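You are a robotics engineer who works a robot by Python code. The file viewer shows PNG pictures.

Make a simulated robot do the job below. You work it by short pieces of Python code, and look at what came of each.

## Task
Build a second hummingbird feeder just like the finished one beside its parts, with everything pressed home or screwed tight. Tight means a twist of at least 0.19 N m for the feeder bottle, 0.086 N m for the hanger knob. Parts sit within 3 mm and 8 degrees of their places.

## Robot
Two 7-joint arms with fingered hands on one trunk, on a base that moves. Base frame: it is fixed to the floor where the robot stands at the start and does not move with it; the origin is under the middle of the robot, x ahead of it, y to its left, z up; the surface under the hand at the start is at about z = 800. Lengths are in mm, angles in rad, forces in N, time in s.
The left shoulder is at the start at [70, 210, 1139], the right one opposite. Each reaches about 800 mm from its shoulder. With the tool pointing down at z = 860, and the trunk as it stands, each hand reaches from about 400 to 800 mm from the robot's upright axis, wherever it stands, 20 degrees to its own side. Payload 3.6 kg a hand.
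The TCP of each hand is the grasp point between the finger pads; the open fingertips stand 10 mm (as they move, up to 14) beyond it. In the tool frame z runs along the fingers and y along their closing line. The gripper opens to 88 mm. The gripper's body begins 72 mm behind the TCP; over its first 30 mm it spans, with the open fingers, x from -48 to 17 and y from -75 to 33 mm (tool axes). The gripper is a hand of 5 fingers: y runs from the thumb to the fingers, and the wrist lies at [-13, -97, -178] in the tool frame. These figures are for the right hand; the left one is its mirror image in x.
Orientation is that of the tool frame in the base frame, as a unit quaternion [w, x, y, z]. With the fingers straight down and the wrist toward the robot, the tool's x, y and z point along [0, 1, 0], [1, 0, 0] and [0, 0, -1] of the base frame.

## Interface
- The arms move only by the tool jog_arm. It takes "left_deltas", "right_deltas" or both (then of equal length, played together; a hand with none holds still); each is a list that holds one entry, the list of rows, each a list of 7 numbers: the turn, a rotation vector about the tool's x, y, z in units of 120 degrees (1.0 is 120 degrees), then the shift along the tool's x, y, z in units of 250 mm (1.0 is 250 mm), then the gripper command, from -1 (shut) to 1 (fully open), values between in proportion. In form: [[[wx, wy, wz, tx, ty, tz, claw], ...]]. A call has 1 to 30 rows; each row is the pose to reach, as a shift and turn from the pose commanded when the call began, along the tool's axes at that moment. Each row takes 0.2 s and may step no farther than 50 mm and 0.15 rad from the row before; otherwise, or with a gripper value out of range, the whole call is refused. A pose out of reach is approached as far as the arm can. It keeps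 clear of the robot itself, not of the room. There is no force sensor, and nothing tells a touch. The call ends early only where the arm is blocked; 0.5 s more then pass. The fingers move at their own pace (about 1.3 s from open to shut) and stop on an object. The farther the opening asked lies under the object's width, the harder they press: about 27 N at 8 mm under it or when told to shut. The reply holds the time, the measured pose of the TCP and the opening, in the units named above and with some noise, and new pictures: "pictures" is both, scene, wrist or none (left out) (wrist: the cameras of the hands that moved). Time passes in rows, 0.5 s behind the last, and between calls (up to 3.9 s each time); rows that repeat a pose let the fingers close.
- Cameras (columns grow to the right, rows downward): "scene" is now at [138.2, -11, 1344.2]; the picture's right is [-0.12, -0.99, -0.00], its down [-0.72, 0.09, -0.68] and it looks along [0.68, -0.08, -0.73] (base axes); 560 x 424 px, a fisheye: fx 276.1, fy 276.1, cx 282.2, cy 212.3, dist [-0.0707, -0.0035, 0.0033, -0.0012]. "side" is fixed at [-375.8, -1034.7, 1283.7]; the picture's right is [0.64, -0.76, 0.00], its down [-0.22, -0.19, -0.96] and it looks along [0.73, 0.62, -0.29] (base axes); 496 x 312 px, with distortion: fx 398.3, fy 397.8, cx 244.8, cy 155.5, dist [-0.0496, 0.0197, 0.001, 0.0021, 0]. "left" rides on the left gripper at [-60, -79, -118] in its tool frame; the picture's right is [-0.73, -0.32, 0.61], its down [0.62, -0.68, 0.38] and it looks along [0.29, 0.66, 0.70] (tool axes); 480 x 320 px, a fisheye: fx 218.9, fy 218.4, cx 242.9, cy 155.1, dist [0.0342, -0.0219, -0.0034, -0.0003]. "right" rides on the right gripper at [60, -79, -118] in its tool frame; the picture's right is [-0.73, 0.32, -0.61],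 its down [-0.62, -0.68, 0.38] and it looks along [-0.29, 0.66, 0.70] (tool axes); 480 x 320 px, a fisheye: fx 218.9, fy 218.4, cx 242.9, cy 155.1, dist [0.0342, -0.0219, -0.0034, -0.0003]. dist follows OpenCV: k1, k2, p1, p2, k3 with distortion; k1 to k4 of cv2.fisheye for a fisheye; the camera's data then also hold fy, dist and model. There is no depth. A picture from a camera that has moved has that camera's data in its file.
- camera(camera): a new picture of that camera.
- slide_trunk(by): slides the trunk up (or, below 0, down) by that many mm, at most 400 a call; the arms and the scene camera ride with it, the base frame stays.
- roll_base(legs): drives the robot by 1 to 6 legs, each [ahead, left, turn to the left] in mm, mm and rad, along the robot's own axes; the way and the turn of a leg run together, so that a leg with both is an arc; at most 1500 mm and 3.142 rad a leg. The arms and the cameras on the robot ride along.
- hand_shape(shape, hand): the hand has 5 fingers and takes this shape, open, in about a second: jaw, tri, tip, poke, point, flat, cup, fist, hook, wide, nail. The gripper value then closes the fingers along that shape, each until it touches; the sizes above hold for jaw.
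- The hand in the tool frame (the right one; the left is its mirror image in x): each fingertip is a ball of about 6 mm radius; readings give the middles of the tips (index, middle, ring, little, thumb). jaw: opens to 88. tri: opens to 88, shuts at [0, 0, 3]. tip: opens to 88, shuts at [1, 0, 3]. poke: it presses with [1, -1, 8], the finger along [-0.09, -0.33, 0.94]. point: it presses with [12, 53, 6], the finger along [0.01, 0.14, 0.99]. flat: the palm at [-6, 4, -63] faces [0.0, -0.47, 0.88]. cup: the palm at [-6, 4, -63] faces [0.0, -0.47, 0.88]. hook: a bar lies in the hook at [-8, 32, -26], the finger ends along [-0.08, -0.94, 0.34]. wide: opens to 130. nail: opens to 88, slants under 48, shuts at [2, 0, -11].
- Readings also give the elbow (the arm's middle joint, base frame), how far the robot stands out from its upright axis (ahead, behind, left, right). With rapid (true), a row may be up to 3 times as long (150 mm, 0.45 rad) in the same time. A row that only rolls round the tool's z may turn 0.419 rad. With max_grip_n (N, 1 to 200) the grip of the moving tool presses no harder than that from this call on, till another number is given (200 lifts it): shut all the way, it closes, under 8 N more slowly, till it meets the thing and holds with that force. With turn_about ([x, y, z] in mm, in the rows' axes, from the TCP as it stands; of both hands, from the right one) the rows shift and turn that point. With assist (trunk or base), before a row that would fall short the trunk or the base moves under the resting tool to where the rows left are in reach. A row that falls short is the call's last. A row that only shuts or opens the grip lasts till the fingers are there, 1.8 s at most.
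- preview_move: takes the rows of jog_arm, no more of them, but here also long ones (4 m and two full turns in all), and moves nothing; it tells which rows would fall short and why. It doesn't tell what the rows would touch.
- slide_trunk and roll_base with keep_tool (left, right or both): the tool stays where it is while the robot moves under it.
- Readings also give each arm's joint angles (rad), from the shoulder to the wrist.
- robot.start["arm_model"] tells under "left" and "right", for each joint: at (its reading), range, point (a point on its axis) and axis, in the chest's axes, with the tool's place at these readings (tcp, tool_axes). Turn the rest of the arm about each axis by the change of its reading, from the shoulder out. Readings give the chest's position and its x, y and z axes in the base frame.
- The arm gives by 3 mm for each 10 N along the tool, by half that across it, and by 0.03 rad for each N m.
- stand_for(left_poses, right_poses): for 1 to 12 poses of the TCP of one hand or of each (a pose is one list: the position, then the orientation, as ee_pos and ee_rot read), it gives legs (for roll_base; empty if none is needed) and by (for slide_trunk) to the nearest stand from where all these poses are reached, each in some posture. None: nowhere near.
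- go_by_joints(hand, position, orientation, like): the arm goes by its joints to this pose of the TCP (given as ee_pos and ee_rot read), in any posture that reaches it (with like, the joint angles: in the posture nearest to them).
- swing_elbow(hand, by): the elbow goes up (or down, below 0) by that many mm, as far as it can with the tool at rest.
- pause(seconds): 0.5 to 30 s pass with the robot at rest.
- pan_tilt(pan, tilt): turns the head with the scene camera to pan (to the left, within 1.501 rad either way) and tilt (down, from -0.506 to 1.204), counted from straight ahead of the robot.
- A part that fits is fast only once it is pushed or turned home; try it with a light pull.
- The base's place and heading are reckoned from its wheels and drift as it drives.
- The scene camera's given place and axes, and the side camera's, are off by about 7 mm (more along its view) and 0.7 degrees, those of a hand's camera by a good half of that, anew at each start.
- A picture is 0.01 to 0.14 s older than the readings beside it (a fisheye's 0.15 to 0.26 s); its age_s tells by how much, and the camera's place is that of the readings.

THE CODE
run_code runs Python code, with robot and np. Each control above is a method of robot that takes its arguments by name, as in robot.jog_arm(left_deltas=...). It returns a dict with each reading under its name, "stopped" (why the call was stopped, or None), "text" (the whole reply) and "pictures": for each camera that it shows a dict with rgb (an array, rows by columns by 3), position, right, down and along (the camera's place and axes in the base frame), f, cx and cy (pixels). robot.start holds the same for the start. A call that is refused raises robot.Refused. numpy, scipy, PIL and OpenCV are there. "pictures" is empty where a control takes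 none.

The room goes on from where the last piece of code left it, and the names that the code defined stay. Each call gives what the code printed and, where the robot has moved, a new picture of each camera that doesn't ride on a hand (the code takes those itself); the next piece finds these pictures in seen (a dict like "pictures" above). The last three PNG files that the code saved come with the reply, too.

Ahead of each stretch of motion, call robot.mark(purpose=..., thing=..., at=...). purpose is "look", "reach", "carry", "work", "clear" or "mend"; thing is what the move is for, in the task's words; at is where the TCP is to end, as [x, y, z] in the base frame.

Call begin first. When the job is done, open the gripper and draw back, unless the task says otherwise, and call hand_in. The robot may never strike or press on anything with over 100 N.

Request:
begin()

```text
The code runs in /workdir/runs/start0.
clock: 0.0
left_ee_pos: [533.4, 138.1, 1069.7]
left_ee_rot: [-0.001, 0.707, 0.707, 0.0]
left_grip_width: 87.8
left_shape: jaw
left_fingertips: [[-5.1, 48.8, 2.4], [8.8, 49.6, 2.1], [22.4, 50.0, -0.1], [35.3, 48.3, -16.3], [0.8, -50.1, 1.1]]
left_joint angles: [1.894, 0.785, -1.607, 1.95, 1.257, -1.412, 1.194]
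left_elbow: [293.3, 408.8, 1213.5]
right_ee_pos: [486.1, -296.3, 1085.3]
right_ee_rot: [0.0, 0.706, 0.708, -0.001]
right_grip_width: 87.5
right_shape: jaw
right_fingertips: [[5.4, 48.7, 2.6], [-9.9, 50.1, 2.6], [-22.3, 49.9, 0.5], [-36.1, 47.7, -15.9], [-0.8, -50.3, 0.8]]
right_joint angles: [-0.201, 2.227, 0.298, 2.077, 1.682, -0.813, 0.841]
right_elbow: [134.5, -450.4, 1323.5]
trunk travel left (down, up): [-675.0, 265.0]
robot x, y, heading: [-1.3, 2.2, -0.003]
stands out: [597.0, 267.0, 469.0, 527.0]
chest position: [3.1, -0.7, 1139.6]
chest axes: [[1.0, 0.0, -0.0025], [0.0, 1.0, 0.0004], [0.0025, -0.0004, 1.0]]
head pan, tilt: [-0.124, 0.817]
at 0 s; pictures: scene, side
```

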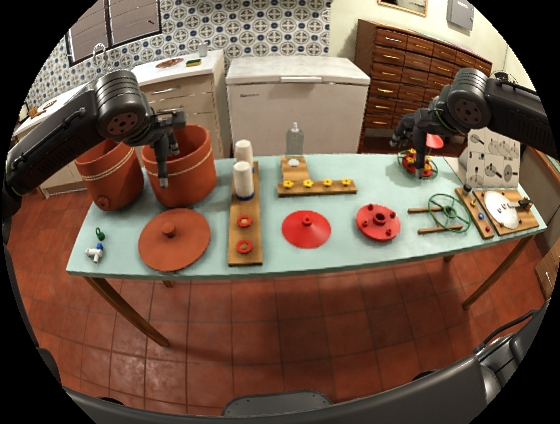

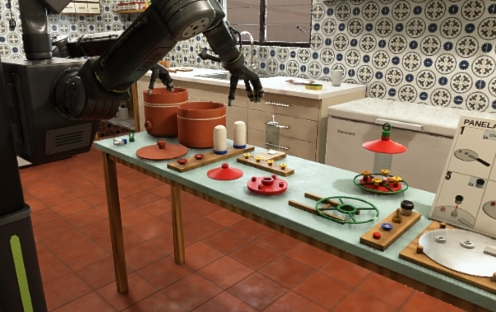

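```python
from PIL import Image
import cv2, os
print(robot.start.keys())
print(robot.start['arm_model'])
def save(p, name, box=None, s=3):
    im = Image.fromarray(p['rgb'] if isinstance(p,dict) else p)
    if box: im = im.crop(box)
    im = im.resize((int(im.width*s), int(im.height*s)), Image.LANCZOS)
    im.save(name)
sc = robot.camera(camera='scene')
sd = robot.camera(camera='side')
print({k:v for k,v in sc['pictures']['scene'].items() if k!='rgb'})
print({k:v for k,v in sd['pictures']['side'].items() if k!='rgb'})
save(sc['pictures']['scene'],'a.png',(260,100,560,280),5)
save(sd['pictures']['side'],'b.png',(180,90,496,300),5)
print(os.getcwd())
```

```text
dict_keys(['stopped', 'text', 'clock', 'left_ee_pos', 'left_ee_rot', 'left_grip_width', 'left_shape', 'left_fingertips', 'left_joint angles', 'left_elbow', 'right_ee_pos', 'right_ee_rot', 'right_grip_width', 'right_shape', 'right_fingertips', 'right_joint angles', 'right_elbow', 'trunk travel left (down, up)', 'robot x, y, heading', 'stands out', 'chest position', 'chest axes', 'head pan, tilt', 'pictures', 'arm_model'])
{'left': {'at': [1.89333, 0.78627, -1.60692, 1.95006, 1.25629, -1.41249, 1.19363], 'range': [[-1.15192, 2.96706], [-0.40143, 2.56563], [-2.56563, 2.56563], [0.03491, 2.51327], [-2.86234, 2.86234], [-1.41372, 1.41372], [-3.00197, 3.00197]], 'point': [[67.2, 142.8, 0.3], [67.2, 210.8, 0.2], [128.8, 275.9, 21.0], [292.4, 407.3, 74.9], [353.8, 333.3, 91.9], [430.1, 151.6, 110.7], [463.4, 151.6, 66.9]], 'axis': [[0.0, -1.0, 0.0004], [-0.3194, 0.0004, 0.9476], [-0.6695, -0.7078, -0.2254], [0.2949, 0.0252, -0.9552], [-0.3854, 0.9179, -0.0948], [-0.7402, -0.3689, -0.5621], [-0.6048, 0.0, 0.7964]], 'slides': [False, False, False, False, False, False, False], 'tcp': [527.7, 139.0, -66.7], 'tool_axes': [[-0.0005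, 1.0, -0.0004], [1.0, 0.0005, 0.0038], [0.0038, -0.0004, -1.0]]}, 'right': {'at': [-0.19984, 2.22791, 0.2988, 2.07764, 1.6825, -0.81263, 0.84177], 'range': [[-1.15192, 2.96706], [-0.40143, 2.56563], [-2.56563, 2.56563], [0.03491, 2.51327], [-2.86234, 2.86234], [-1.41372, 1.41372], [-3.00197, 3.00197]], 'point': [[67.2, -141.9, 0.4], [67.2, -209.8, 0.4], [78.2, -282.7, 55.6], [132.5, -447.4, 185.4], [224.1, -414.5, 177.5], [382.8, -307.3, 127.0], [416.0, -307.3, 83.2]], 'axis': [[0.0, -1.0, 0.0004], [-0.9806, 0.0001, 0.1961], [0.1198, -0.7915, 0.5993], [-0.1403, 0.5841, 0.7995], [0.8011, 0.5415, -0.255], [0.5939, -0.666, 0.4514], [0.605, -0.0002, -0.7963]], 'slides': [False, False, False, False, False, False, False], 'tcp': [480.3, -294.8, -50.4], 'tool_axes': [[-0.0001, 1.0, -0.0003], [1.0, 0.0001, 0.0039], [0.0039, -0.0003, -1.0]]}}
{'position': array([ 138.2,  -11. , 1344.2]), 'right': array([-1.228e-01, -9.924e-01, -1.000e-04]), 'down': array([-0.7248,  0.0897, -0.6831]), 'along': array([ 0.678 , -0.0838, -0.7303]), 'f': 276.1, 'cx': 282.2, 'cy': 212.3, 'fy': 276.1, 'dist': array([-0.0707, -0.0035,  0.0033, -0.0012]), 'model': 'fisheye', 'age_s': 0.207}
{'position': array([ -375.8, -1034.7,  1283.7]), 'right': array([ 0.6445, -0.7646,  0.    ]), 'down': array([-0.2243, -0.189 , -0.956 ]), 'along': array([ 0.731 ,  0.6161, -0.2933]), 'f': 398.3, 'cx': 244.8, 'cy': 155.5, 'fy': 397.8, 'dist': array([-0.0496,  0.0197,  0.001 ,  0.0021,  0.    ]), 'model': 'radial', 'age_s': 0.107}
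/workdir/runs/start0
at 0 s; pictures: a.png, b.png
```

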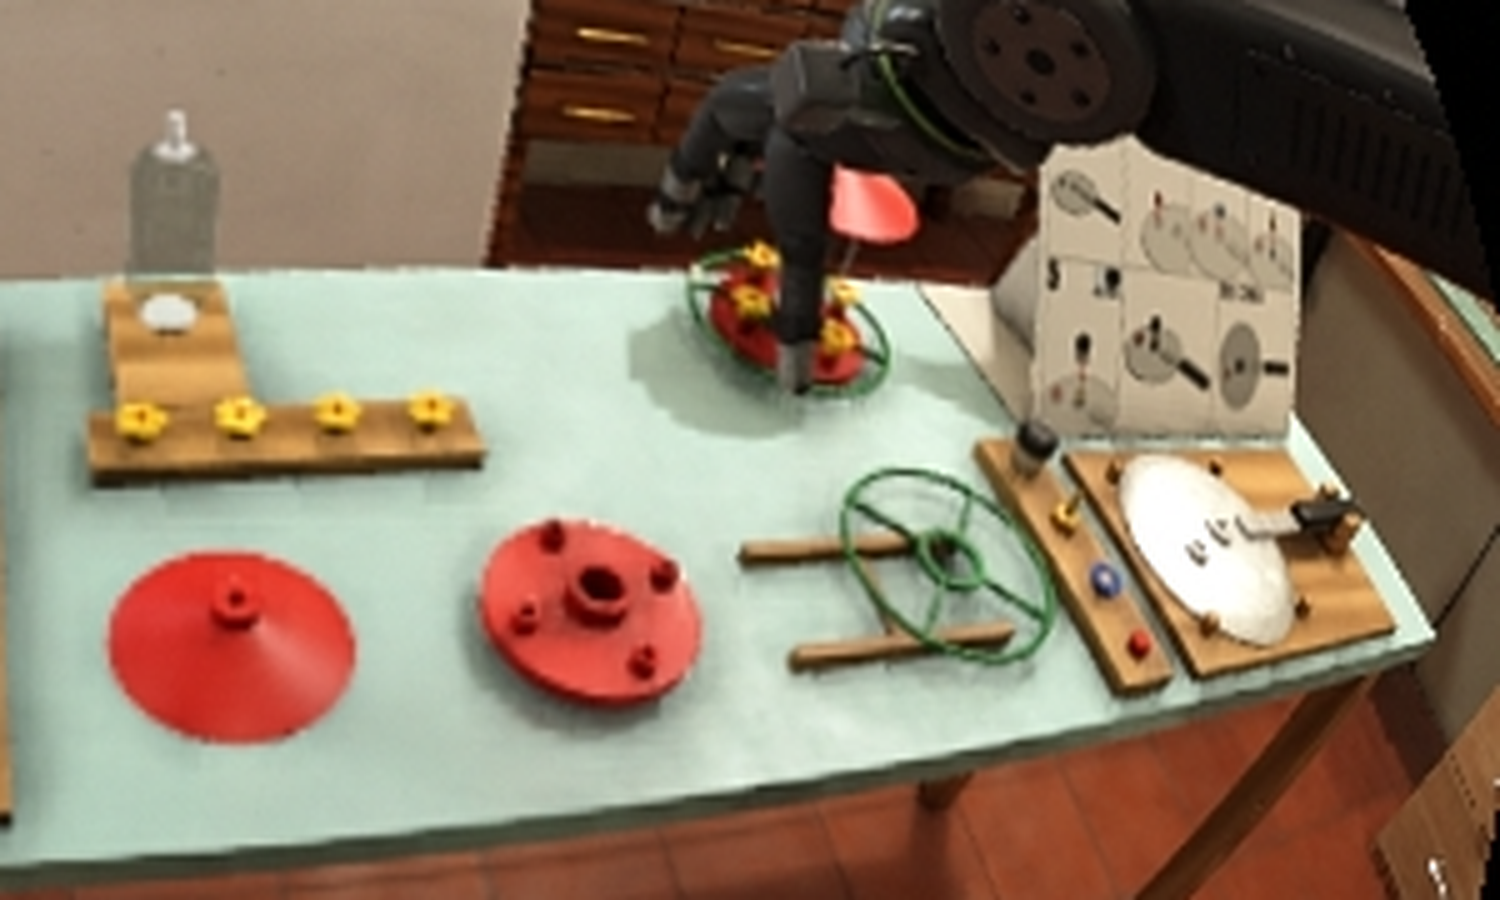

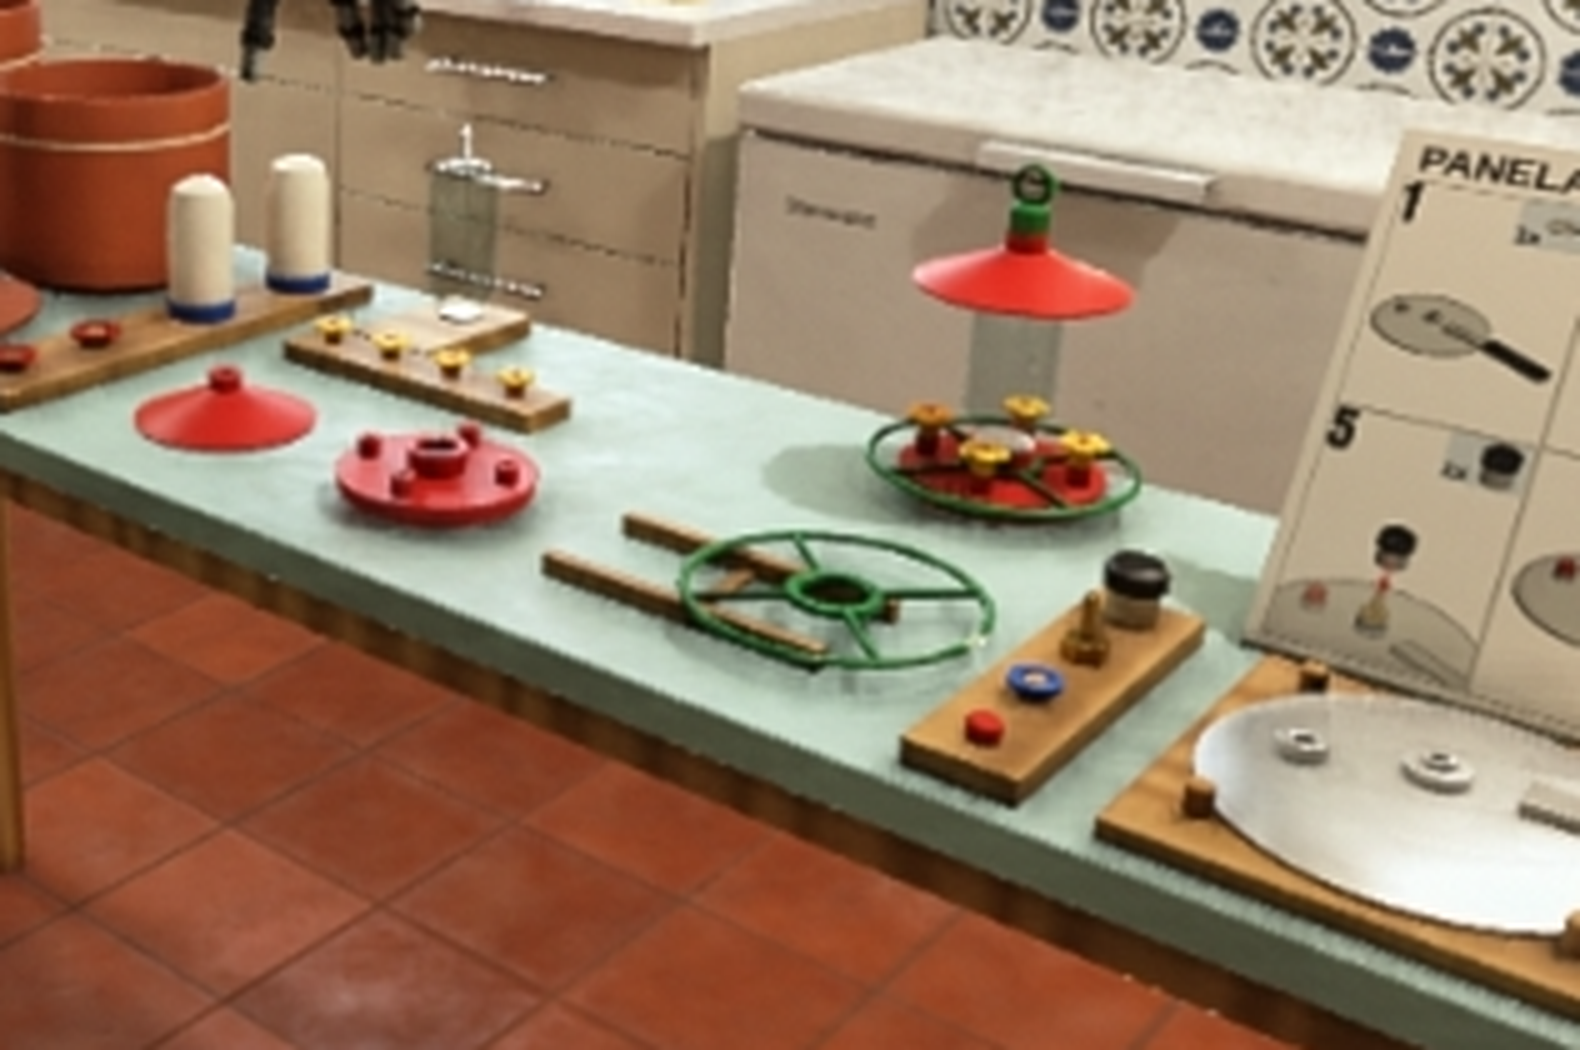

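```python
def cam(name, n=1):
    ps=[robot.camera(camera=name)['pictures'][name] for i in range(n)]
    p=dict(ps[-1])
    if n>1:
        p['rgb']=np.clip(np.mean([q['rgb'].astype(float) for q in ps],0)+.5,0,255).astype(np.uint8)
        for k in ['position','right','down','along']:
            p[k]=np.mean([q[k] for q in ps],0)
    return p
S0=cam('scene',6); D0=cam('side',6); L0=cam('left',4); R0=cam('right',4)
save(S0,'a.png',(50,110,300,290),6)
save(L0,'b.png',None,3)
save(R0,'c.png',None,3)
print({k:v for k,v in R0.items() if k!='rgb'})
```

```text
{'position': array([ 405.1, -234.8, 1203.5]), 'right': array([ 0.3234, -0.7268,  0.606 ]), 'down': array([-0.6826, -0.6227, -0.3824]), 'along': array([ 0.6553, -0.29  , -0.6974]), 'f': 218.9, 'cx': 242.9, 'cy': 155.1, 'fy': 218.4, 'dist': array([ 0.0342, -0.0219, -0.0034, -0.0003]), 'model': 'fisheye', 'age_s': 0.218}
at 0 s; pictures: a.png, b.png, c.png
```

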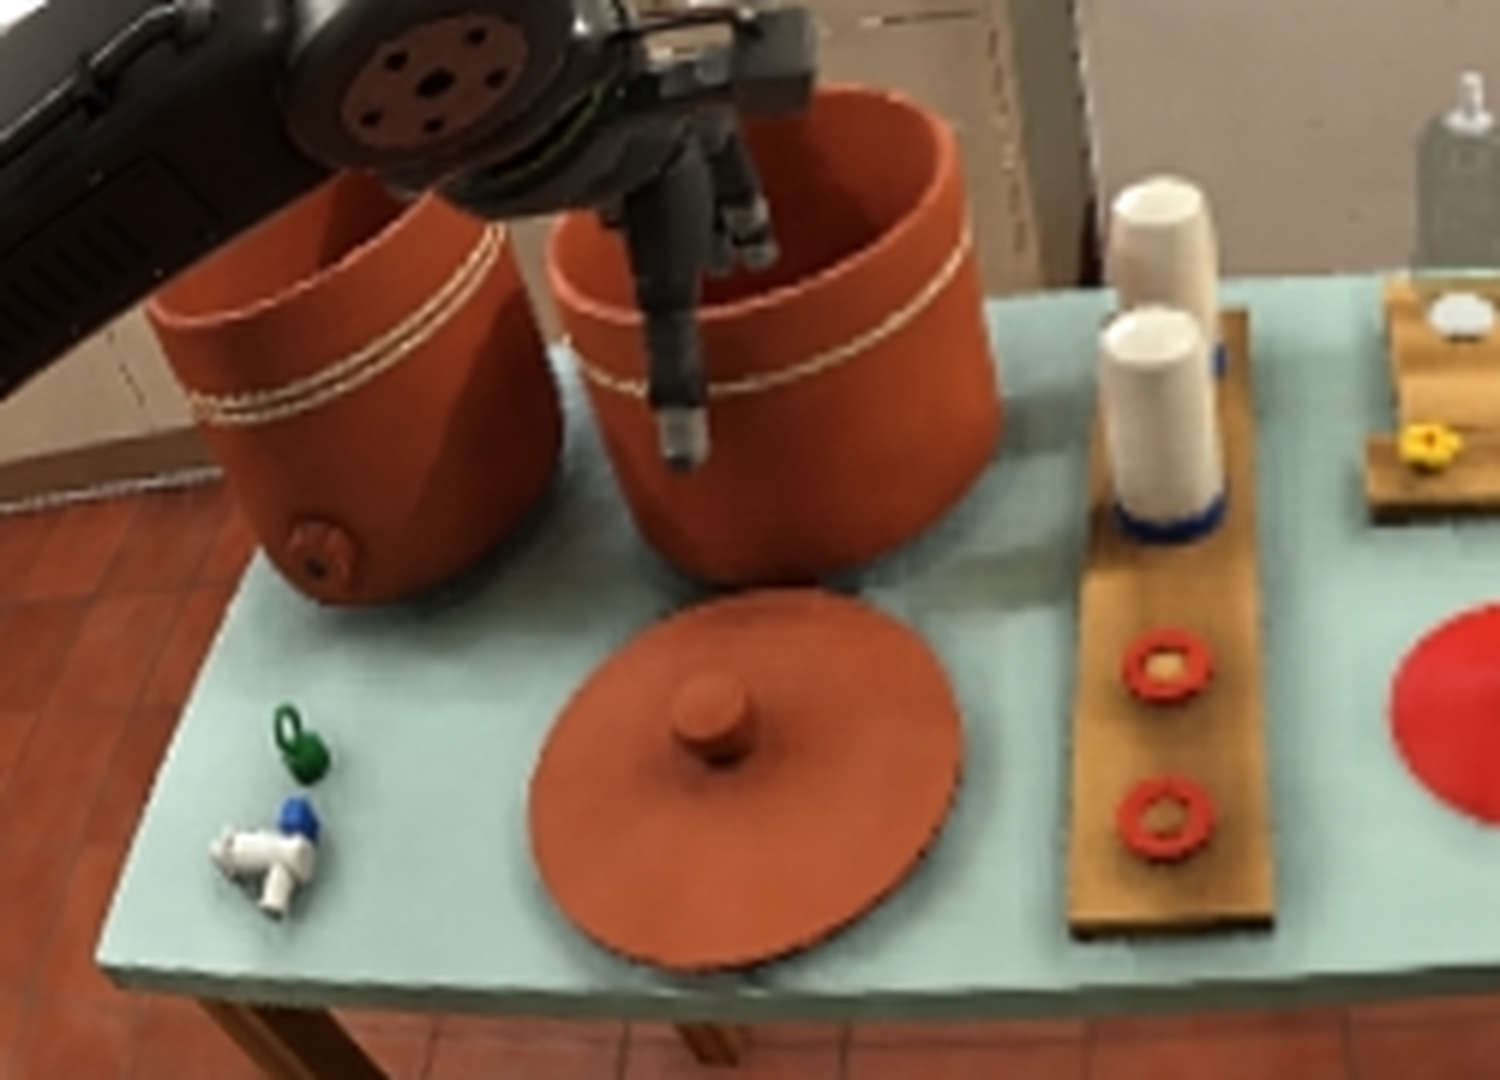

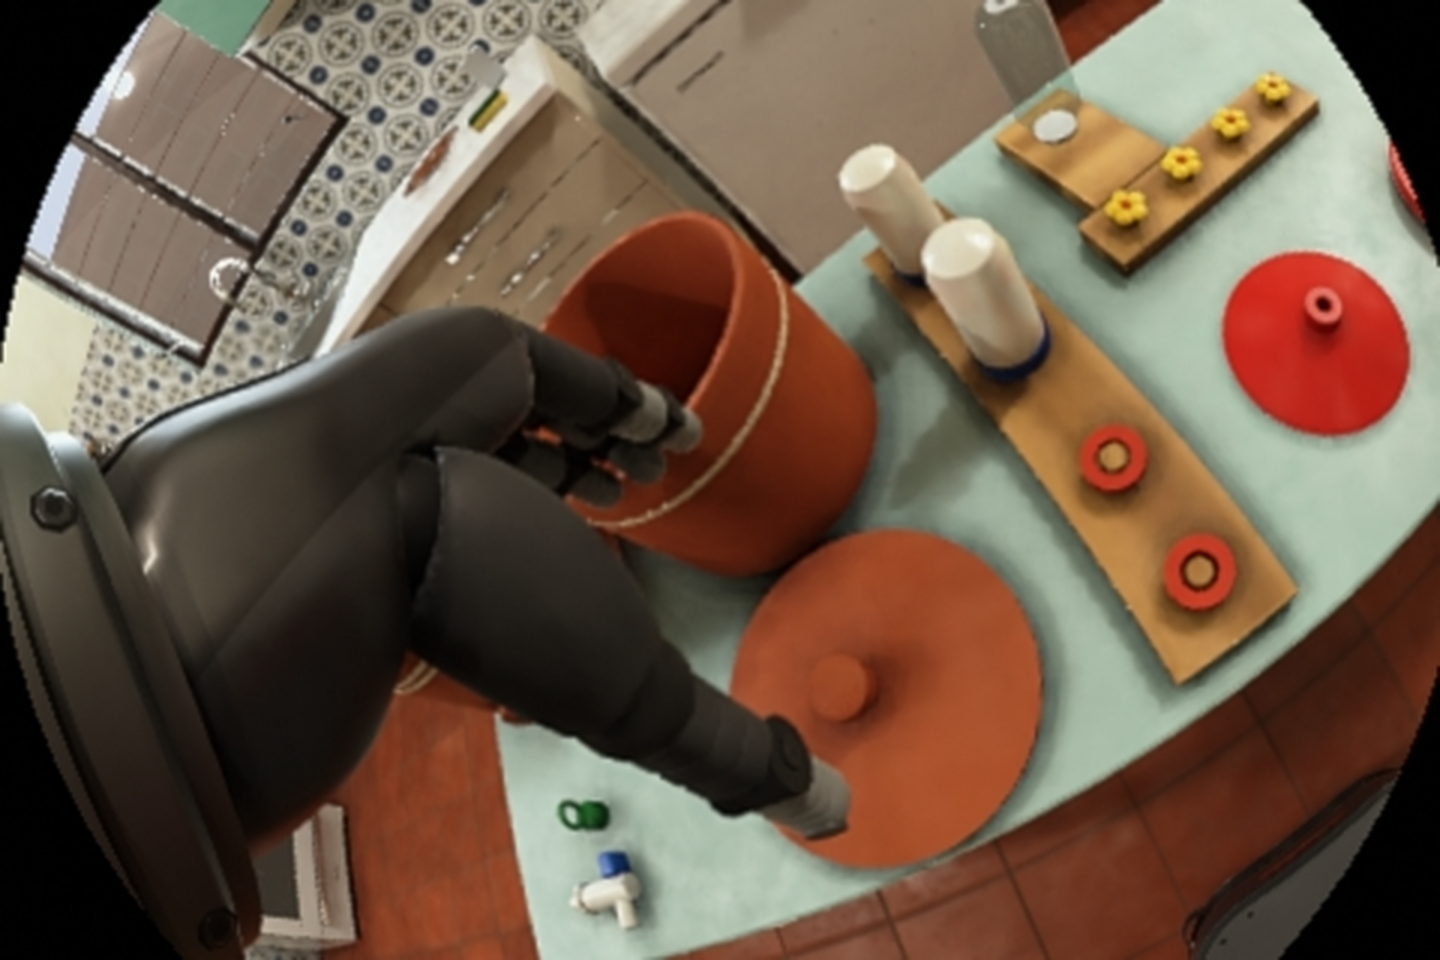

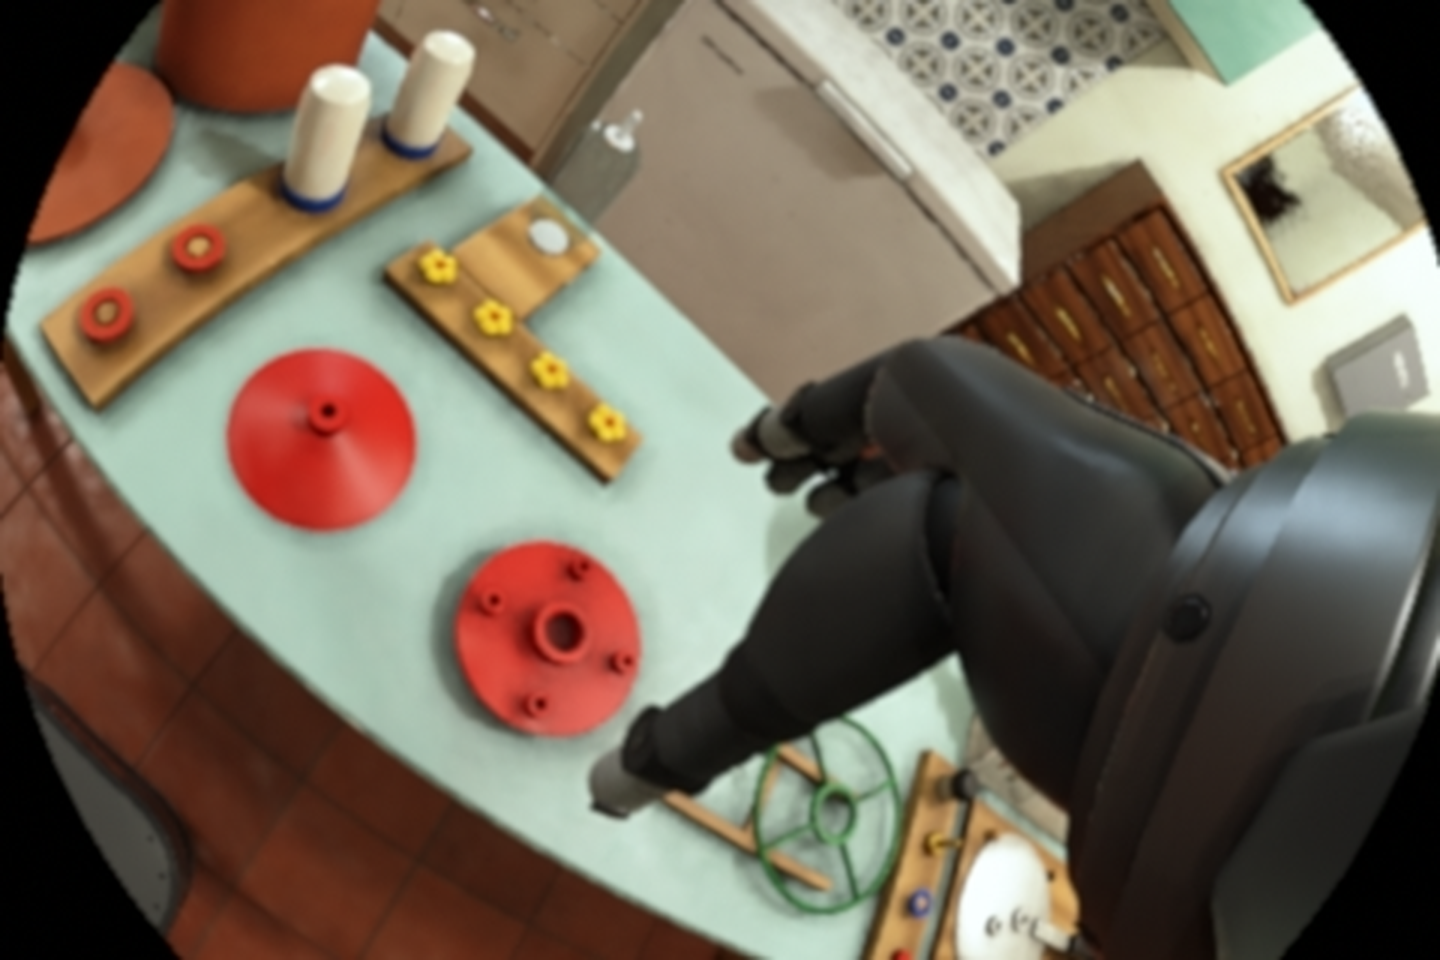

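```python
from scipy.spatial.transform import Rotation as Rot
from scipy.optimize import least_squares
def proj(p, X):
    X=np.atleast_2d(np.asarray(X,float))
    Rm=np.array([p['right'],p['down'],p['along']])
    c=(X-p['position'])@Rm.T
    d=p['dist']
    if p['model']=='fisheye':
        r=np.hypot(c[:,0],c[:,1]); th=np.arctan2(r,c[:,2])
        td=th*(1+d[0]*th**2+d[1]*th**4+d[2]*th**6+d[3]*th**8)
        k=td/np.maximum(r,1e-9)
        x=c[:,0]*k; y=c[:,1]*k
    else:
        a=c[:,0]/c[:,2]; b=c[:,1]/c[:,2]; r2=a*a+b*b
        k=1+d[0]*r2+d[1]*r2**2+d[4]*r2**3
        x=a*k+2*d[2]*a*b+d[3]*(r2+2*a*a); y=b*k+d[2]*(r2+2*b*b)+2*d[3]*a*b
    return np.stack([p['f']*x+p['cx'],p['fy']*y+p['cy']],1)
def ray(p, uv):
    uv=np.atleast_2d(np.asarray(uv,float))
    x=(uv[:,0]-p['cx'])/p['f']; y=(uv[:,1]-p['cy'])/p['fy']; d=p['dist']
    if p['model']=='fisheye':
        td=np.hypot(x,y); th=td.copy()
        for i in range(20):
            f=th*(1+d[0]*th**2+d[1]*th**4+d[2]*th**6+d[3]*th**8)-td
            g=1+3*d[0]*th**2+5*d[1]*th**4+7*d[2]*th**6+9*d[3]*th**8
            th=th-f/g
        s=np.sin(th)/np.maximum(td,1e-9)
        c=np.stack([x*s,y*s,np.cos(th)],1)
    else:
        a=x.copy();b=y.copy()
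        for i in range(20):
            r2=a*a+b*b;k=1+d[0]*r2+d[1]*r2**2+d[4]*r2**3
            a,b=(x-2*d[2]*a*b-d[3]*(r2+2*a*a))/k,(y-d[2]*(r2+2*b*b)-2*d[3]*a*b)/k
        c=np.stack([a,b,np.ones_like(a)],1); c/=np.linalg.norm(c,axis=1)[:,None]
    Rm=np.array([p['right'],p['down'],p['along']])
    return c@Rm
def onz(p,uv,z):
    r=ray(p,uv); t=(z-p['position'][2])/r[:,2]
    return (p['position']+r*t[:,None]).squeeze()
def tri(obs):
    A=np.zeros((3,3));b=np.zeros(3);rs=[]
    for p,uv in obs:
        r=ray(p,uv)[0];M=np.eye(3)-np.outer(r,r);A+=M;b+=M@p['position'];rs.append((M,p['position']))
    X=np.linalg.solve(A,b)
    return X.round(1),[round(float(np.linalg.norm(M@(X-o))),1) for M,o in rs]
from PIL import ImageDraw
def zoom(p,name,box,s=8,pts=None,lines=None,grid=10,gain=1.0,gamma=1.0):
    rgb=p['rgb']
    if gain!=1 or gamma!=1: rgb=np.clip(255*(rgb/255.*gain)**gamma,0,255).astype(np.uint8)
    im=Image.fromarray(rgb).crop(box); im=im.resize((im.width*s,im.height*s),Image.BICUBIC)
    dr=ImageDraw.Draw(im)
    f=lambda u,v:((u-box[0]+.5)*s,(v-box[1]+.5)*s)
    if grid:
        for u in range((box[0]//grid+1)*grid,box[2],grid):
            x,_=f(u,0);dr.line([(x,0),(x,8)],fill=(255,255,0));dr.text((x-8,10),str(u),fill=(255,255,0))
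        for v in range((box[1]//grid+1)*grid,box[3],grid):
            _,y=f(0,v);dr.line([(0,y),(8,y)],fill=(255,255,0));dr.text((10,y-5),str(v),fill=(255,255,0))
    if pts is not None:
        for u,v in proj(p,pts):
            x,y=f(u,v);dr.line([(x-5,y),(x+5,y)],fill=(0,255,255));dr.line([(x,y-5),(x,y+5)],fill=(0,255,255))
    for L in (lines or []):
        dr.line([f(u,v) for u,v in proj(p,L)],fill=(0,255,255))
    if name: im.save(name)
    return im
def circ(c,r,n=60):
    a=np.linspace(0,2*np.pi,n+1);return np.array(c)+np.stack([r*np.cos(a),r*np.sin(a),0*a],1)
D0=cam('side',16); S0=cam('scene',12); L0=cam('left',8); R0=cam('right',8)
zoom(D0,'a.png',(340,110,420,205),12)
zoom(D0,'b.png',(195,105,305,205),12)
zoom(D0,'c.png',(280,180,390,235),12)
```

```text
at 0 s; pictures: a.png, b.png, c.png
```

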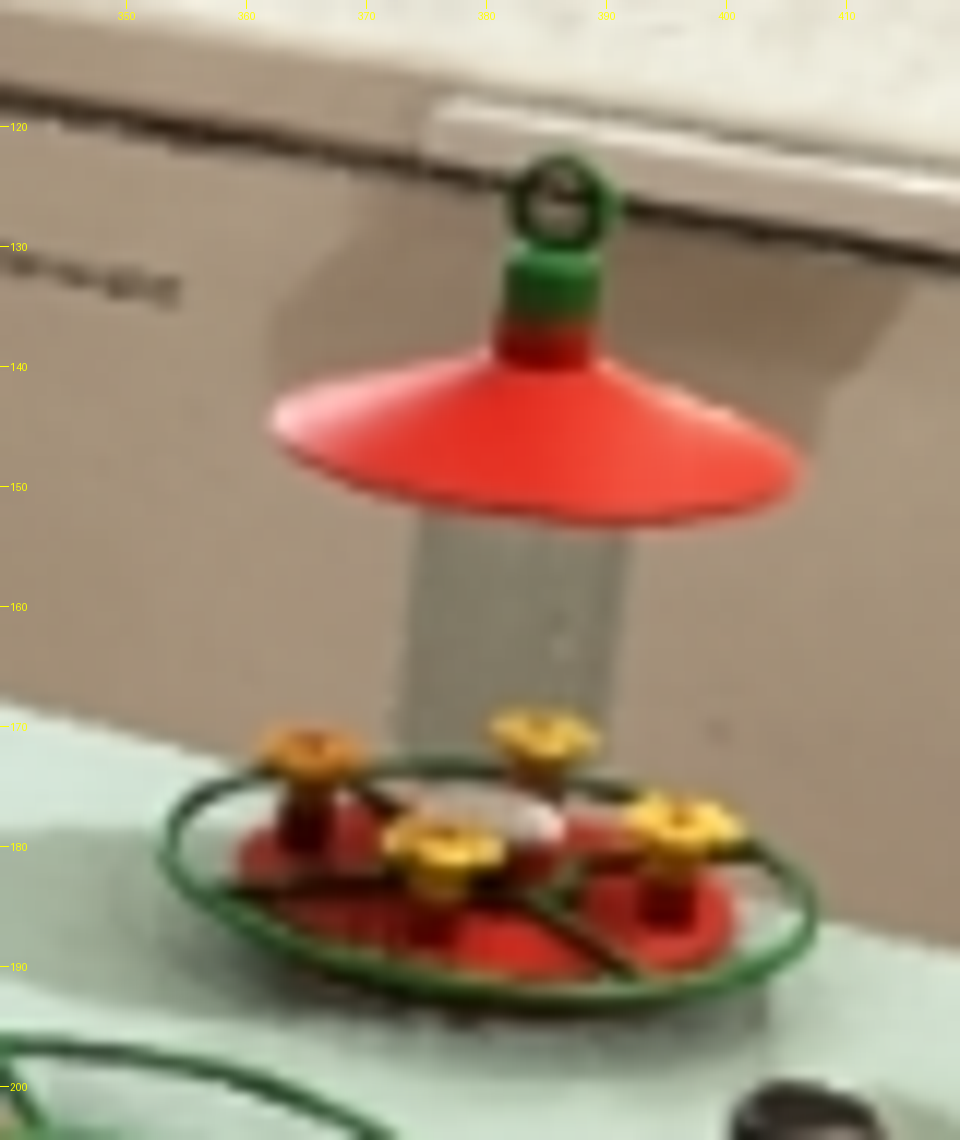

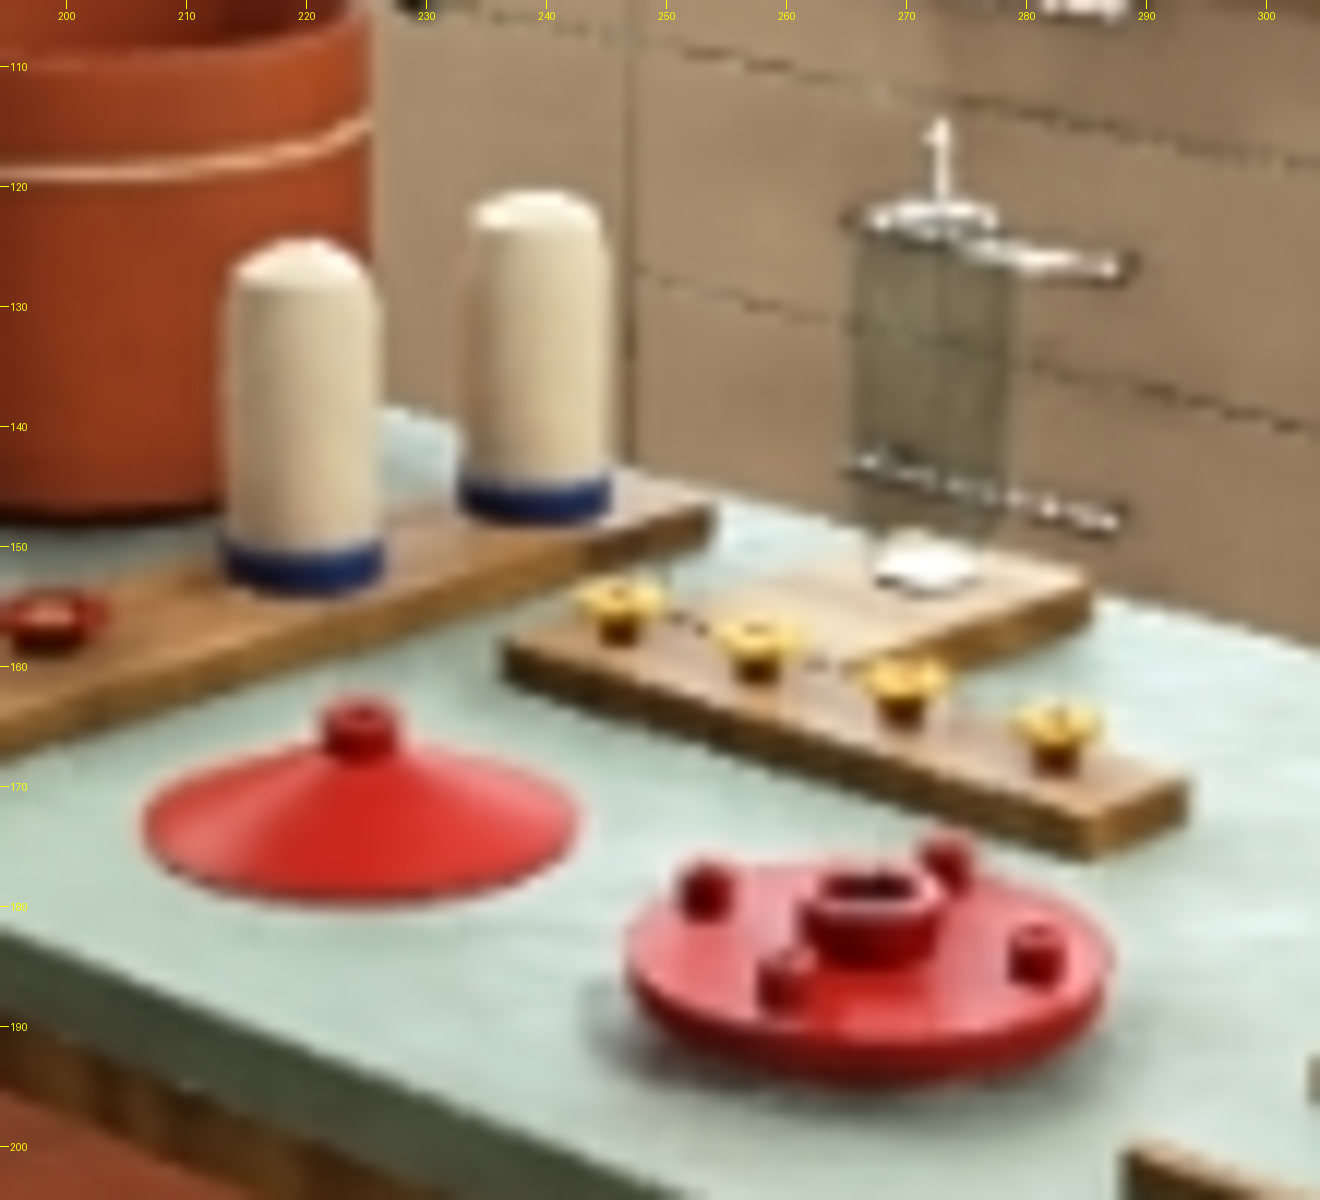

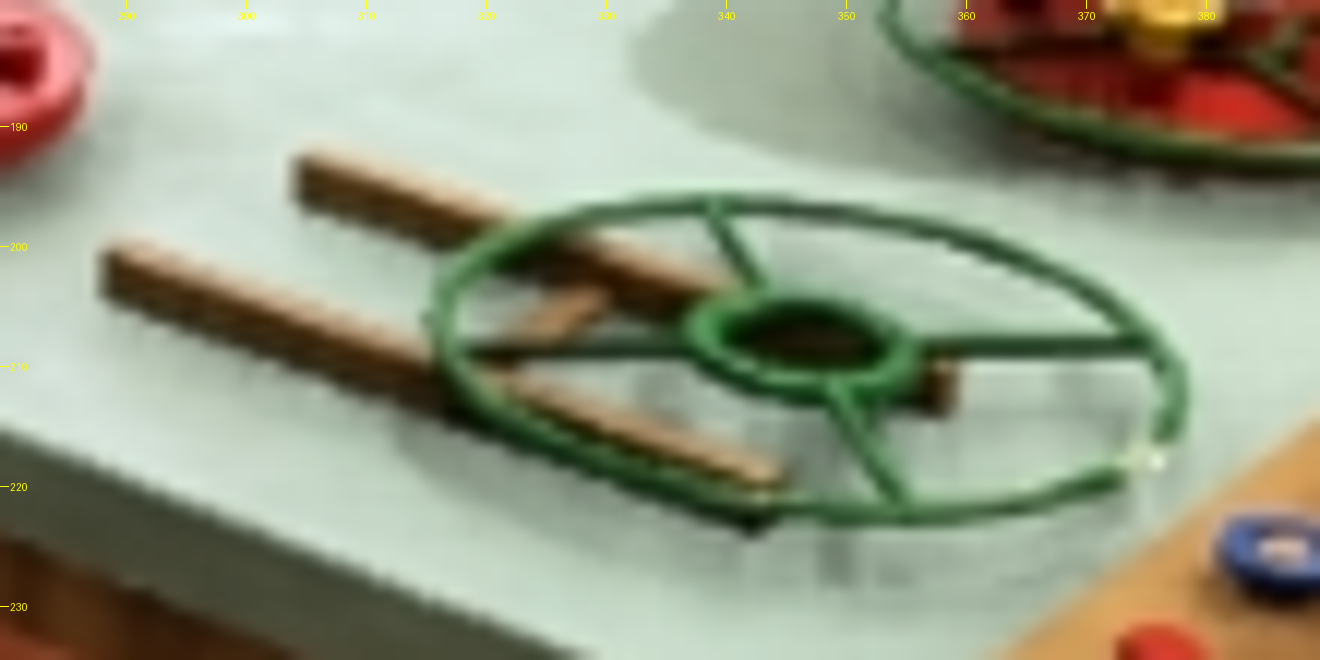

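```python
zoom(S0,'a.png',(345,140,485,250),10)
zoom(S0,'b.png',(270,115,365,255),9)
zoom(R0,'c.png',(140,165,320,315),8)
```

```text
at 0 s; pictures: a.png, b.png, c.png
```

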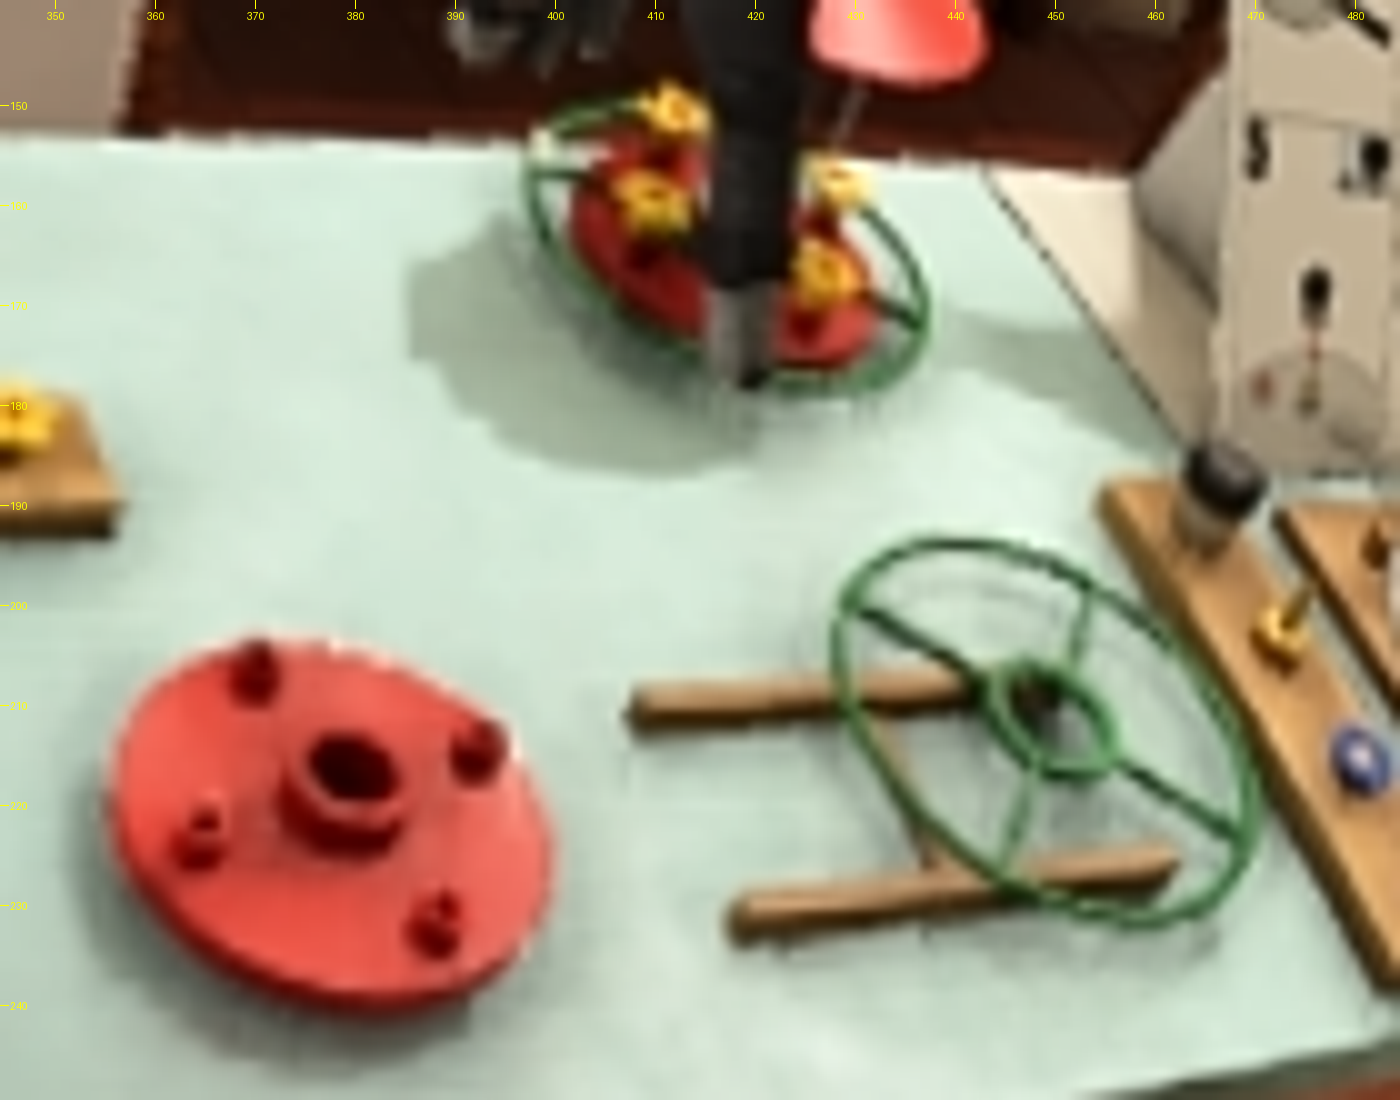

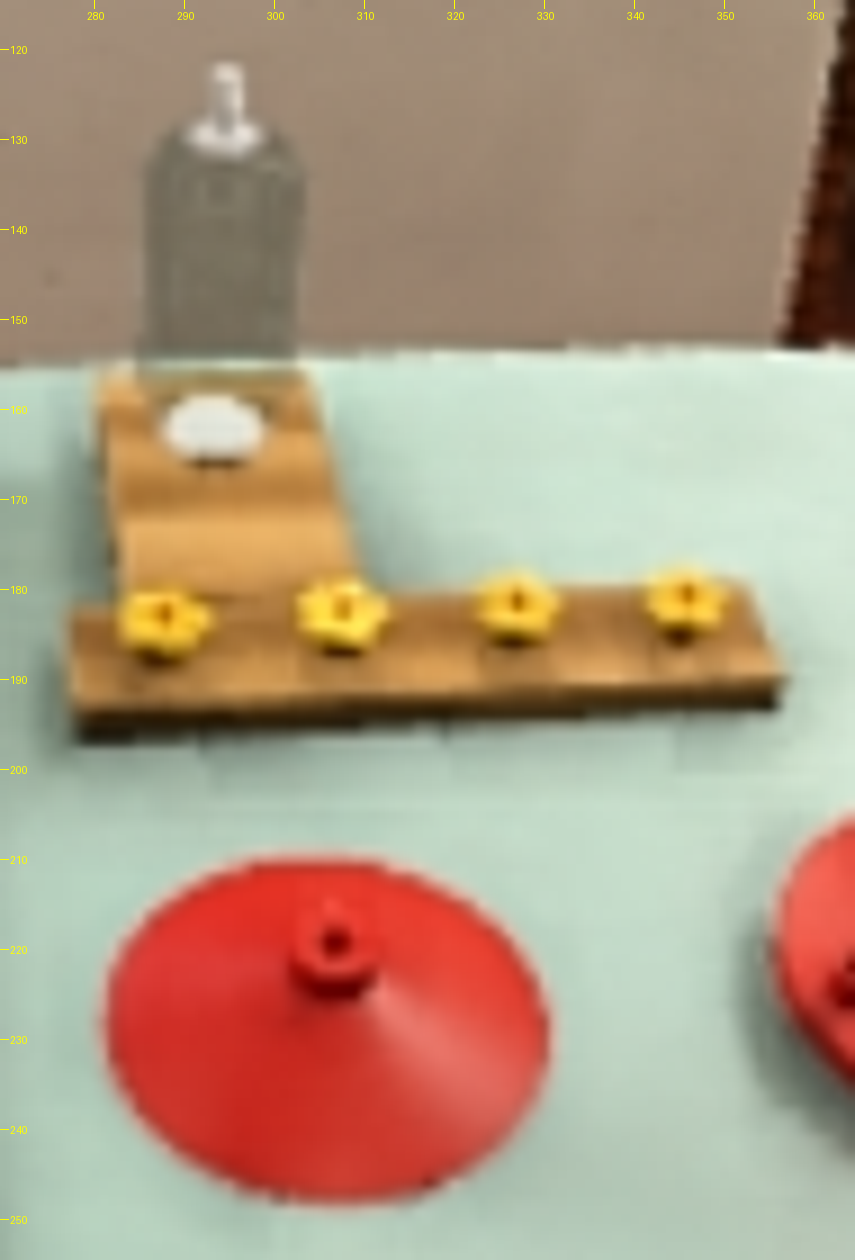

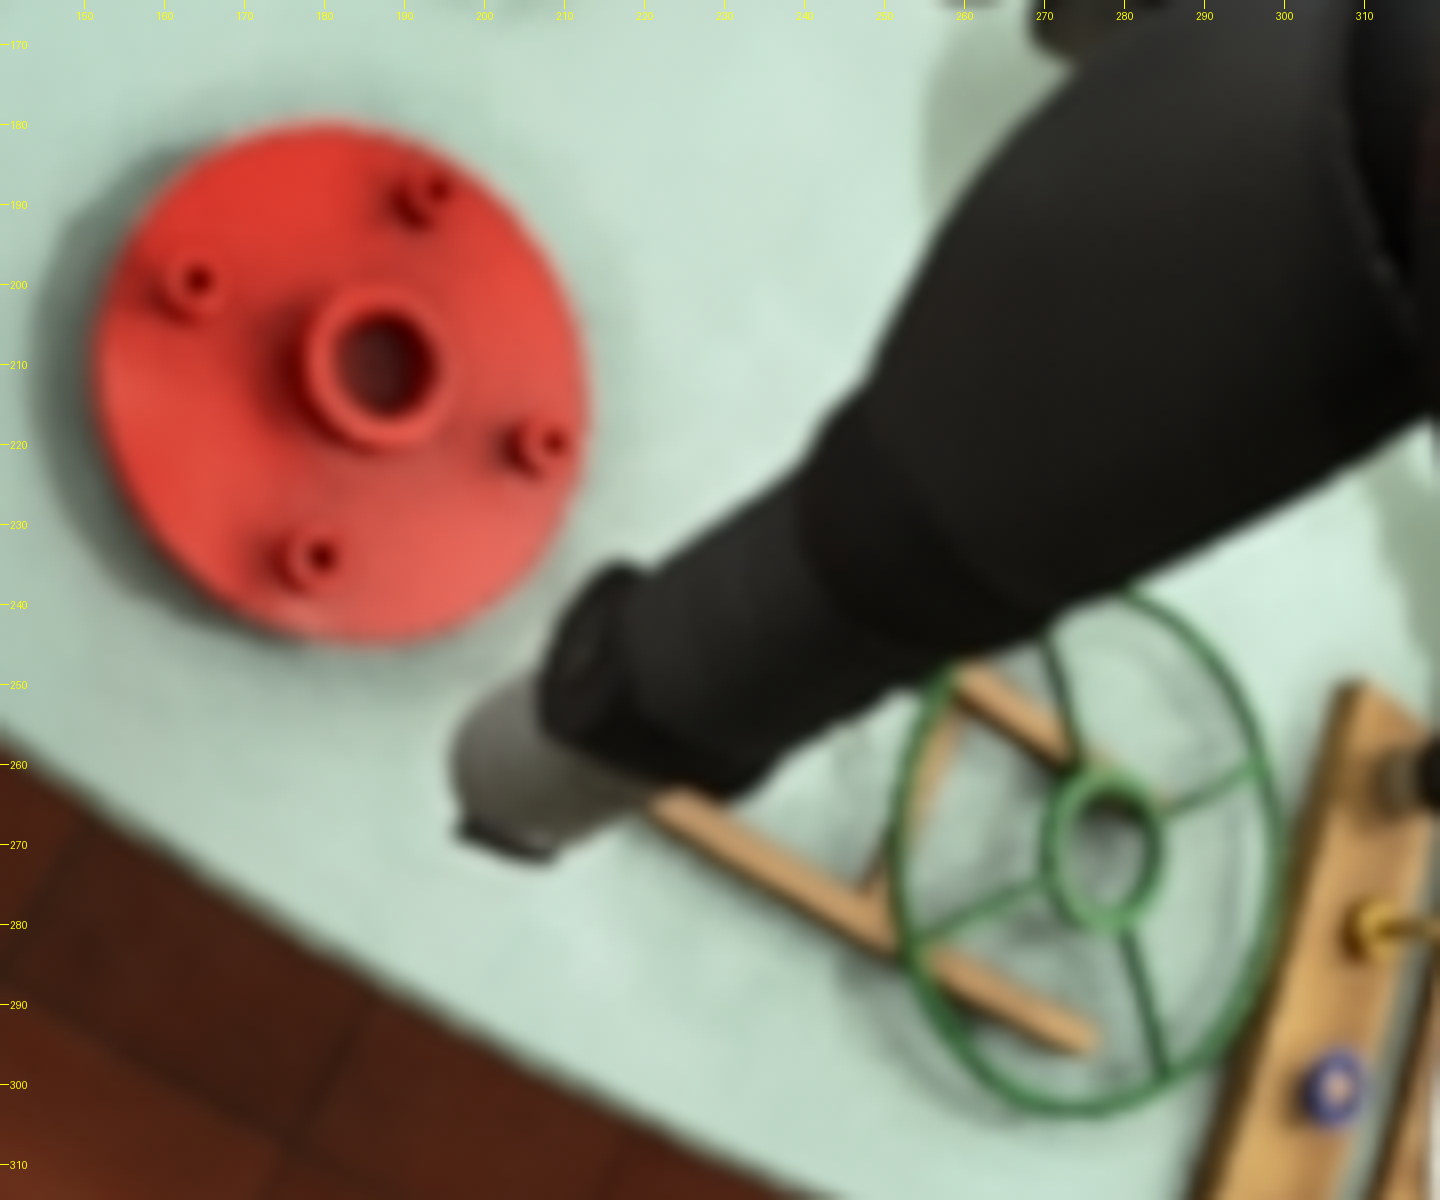

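```python
zoom(R0,'a.png',(65,25,225,185),8)
zoom(L0,'b.png',(315,0,480,155),8)
ims=[zoom(L0,None,(175,255,225,315),9),zoom(S0,None,(80,220,115,280),9),zoom(D0,None,(100,120,150,160),12)]
def hcat(ims,name):
    W=sum(i.width for i in ims);H=max(i.height for i in ims)
    o=Image.new('RGB',(W,H));x=0
    for i in ims:o.paste(i,(x,0));x+=i.width
    o.save(name)
hcat(ims,'c.png')
```

```text
at 0 s; pictures: a.png, b.png, c.png
```

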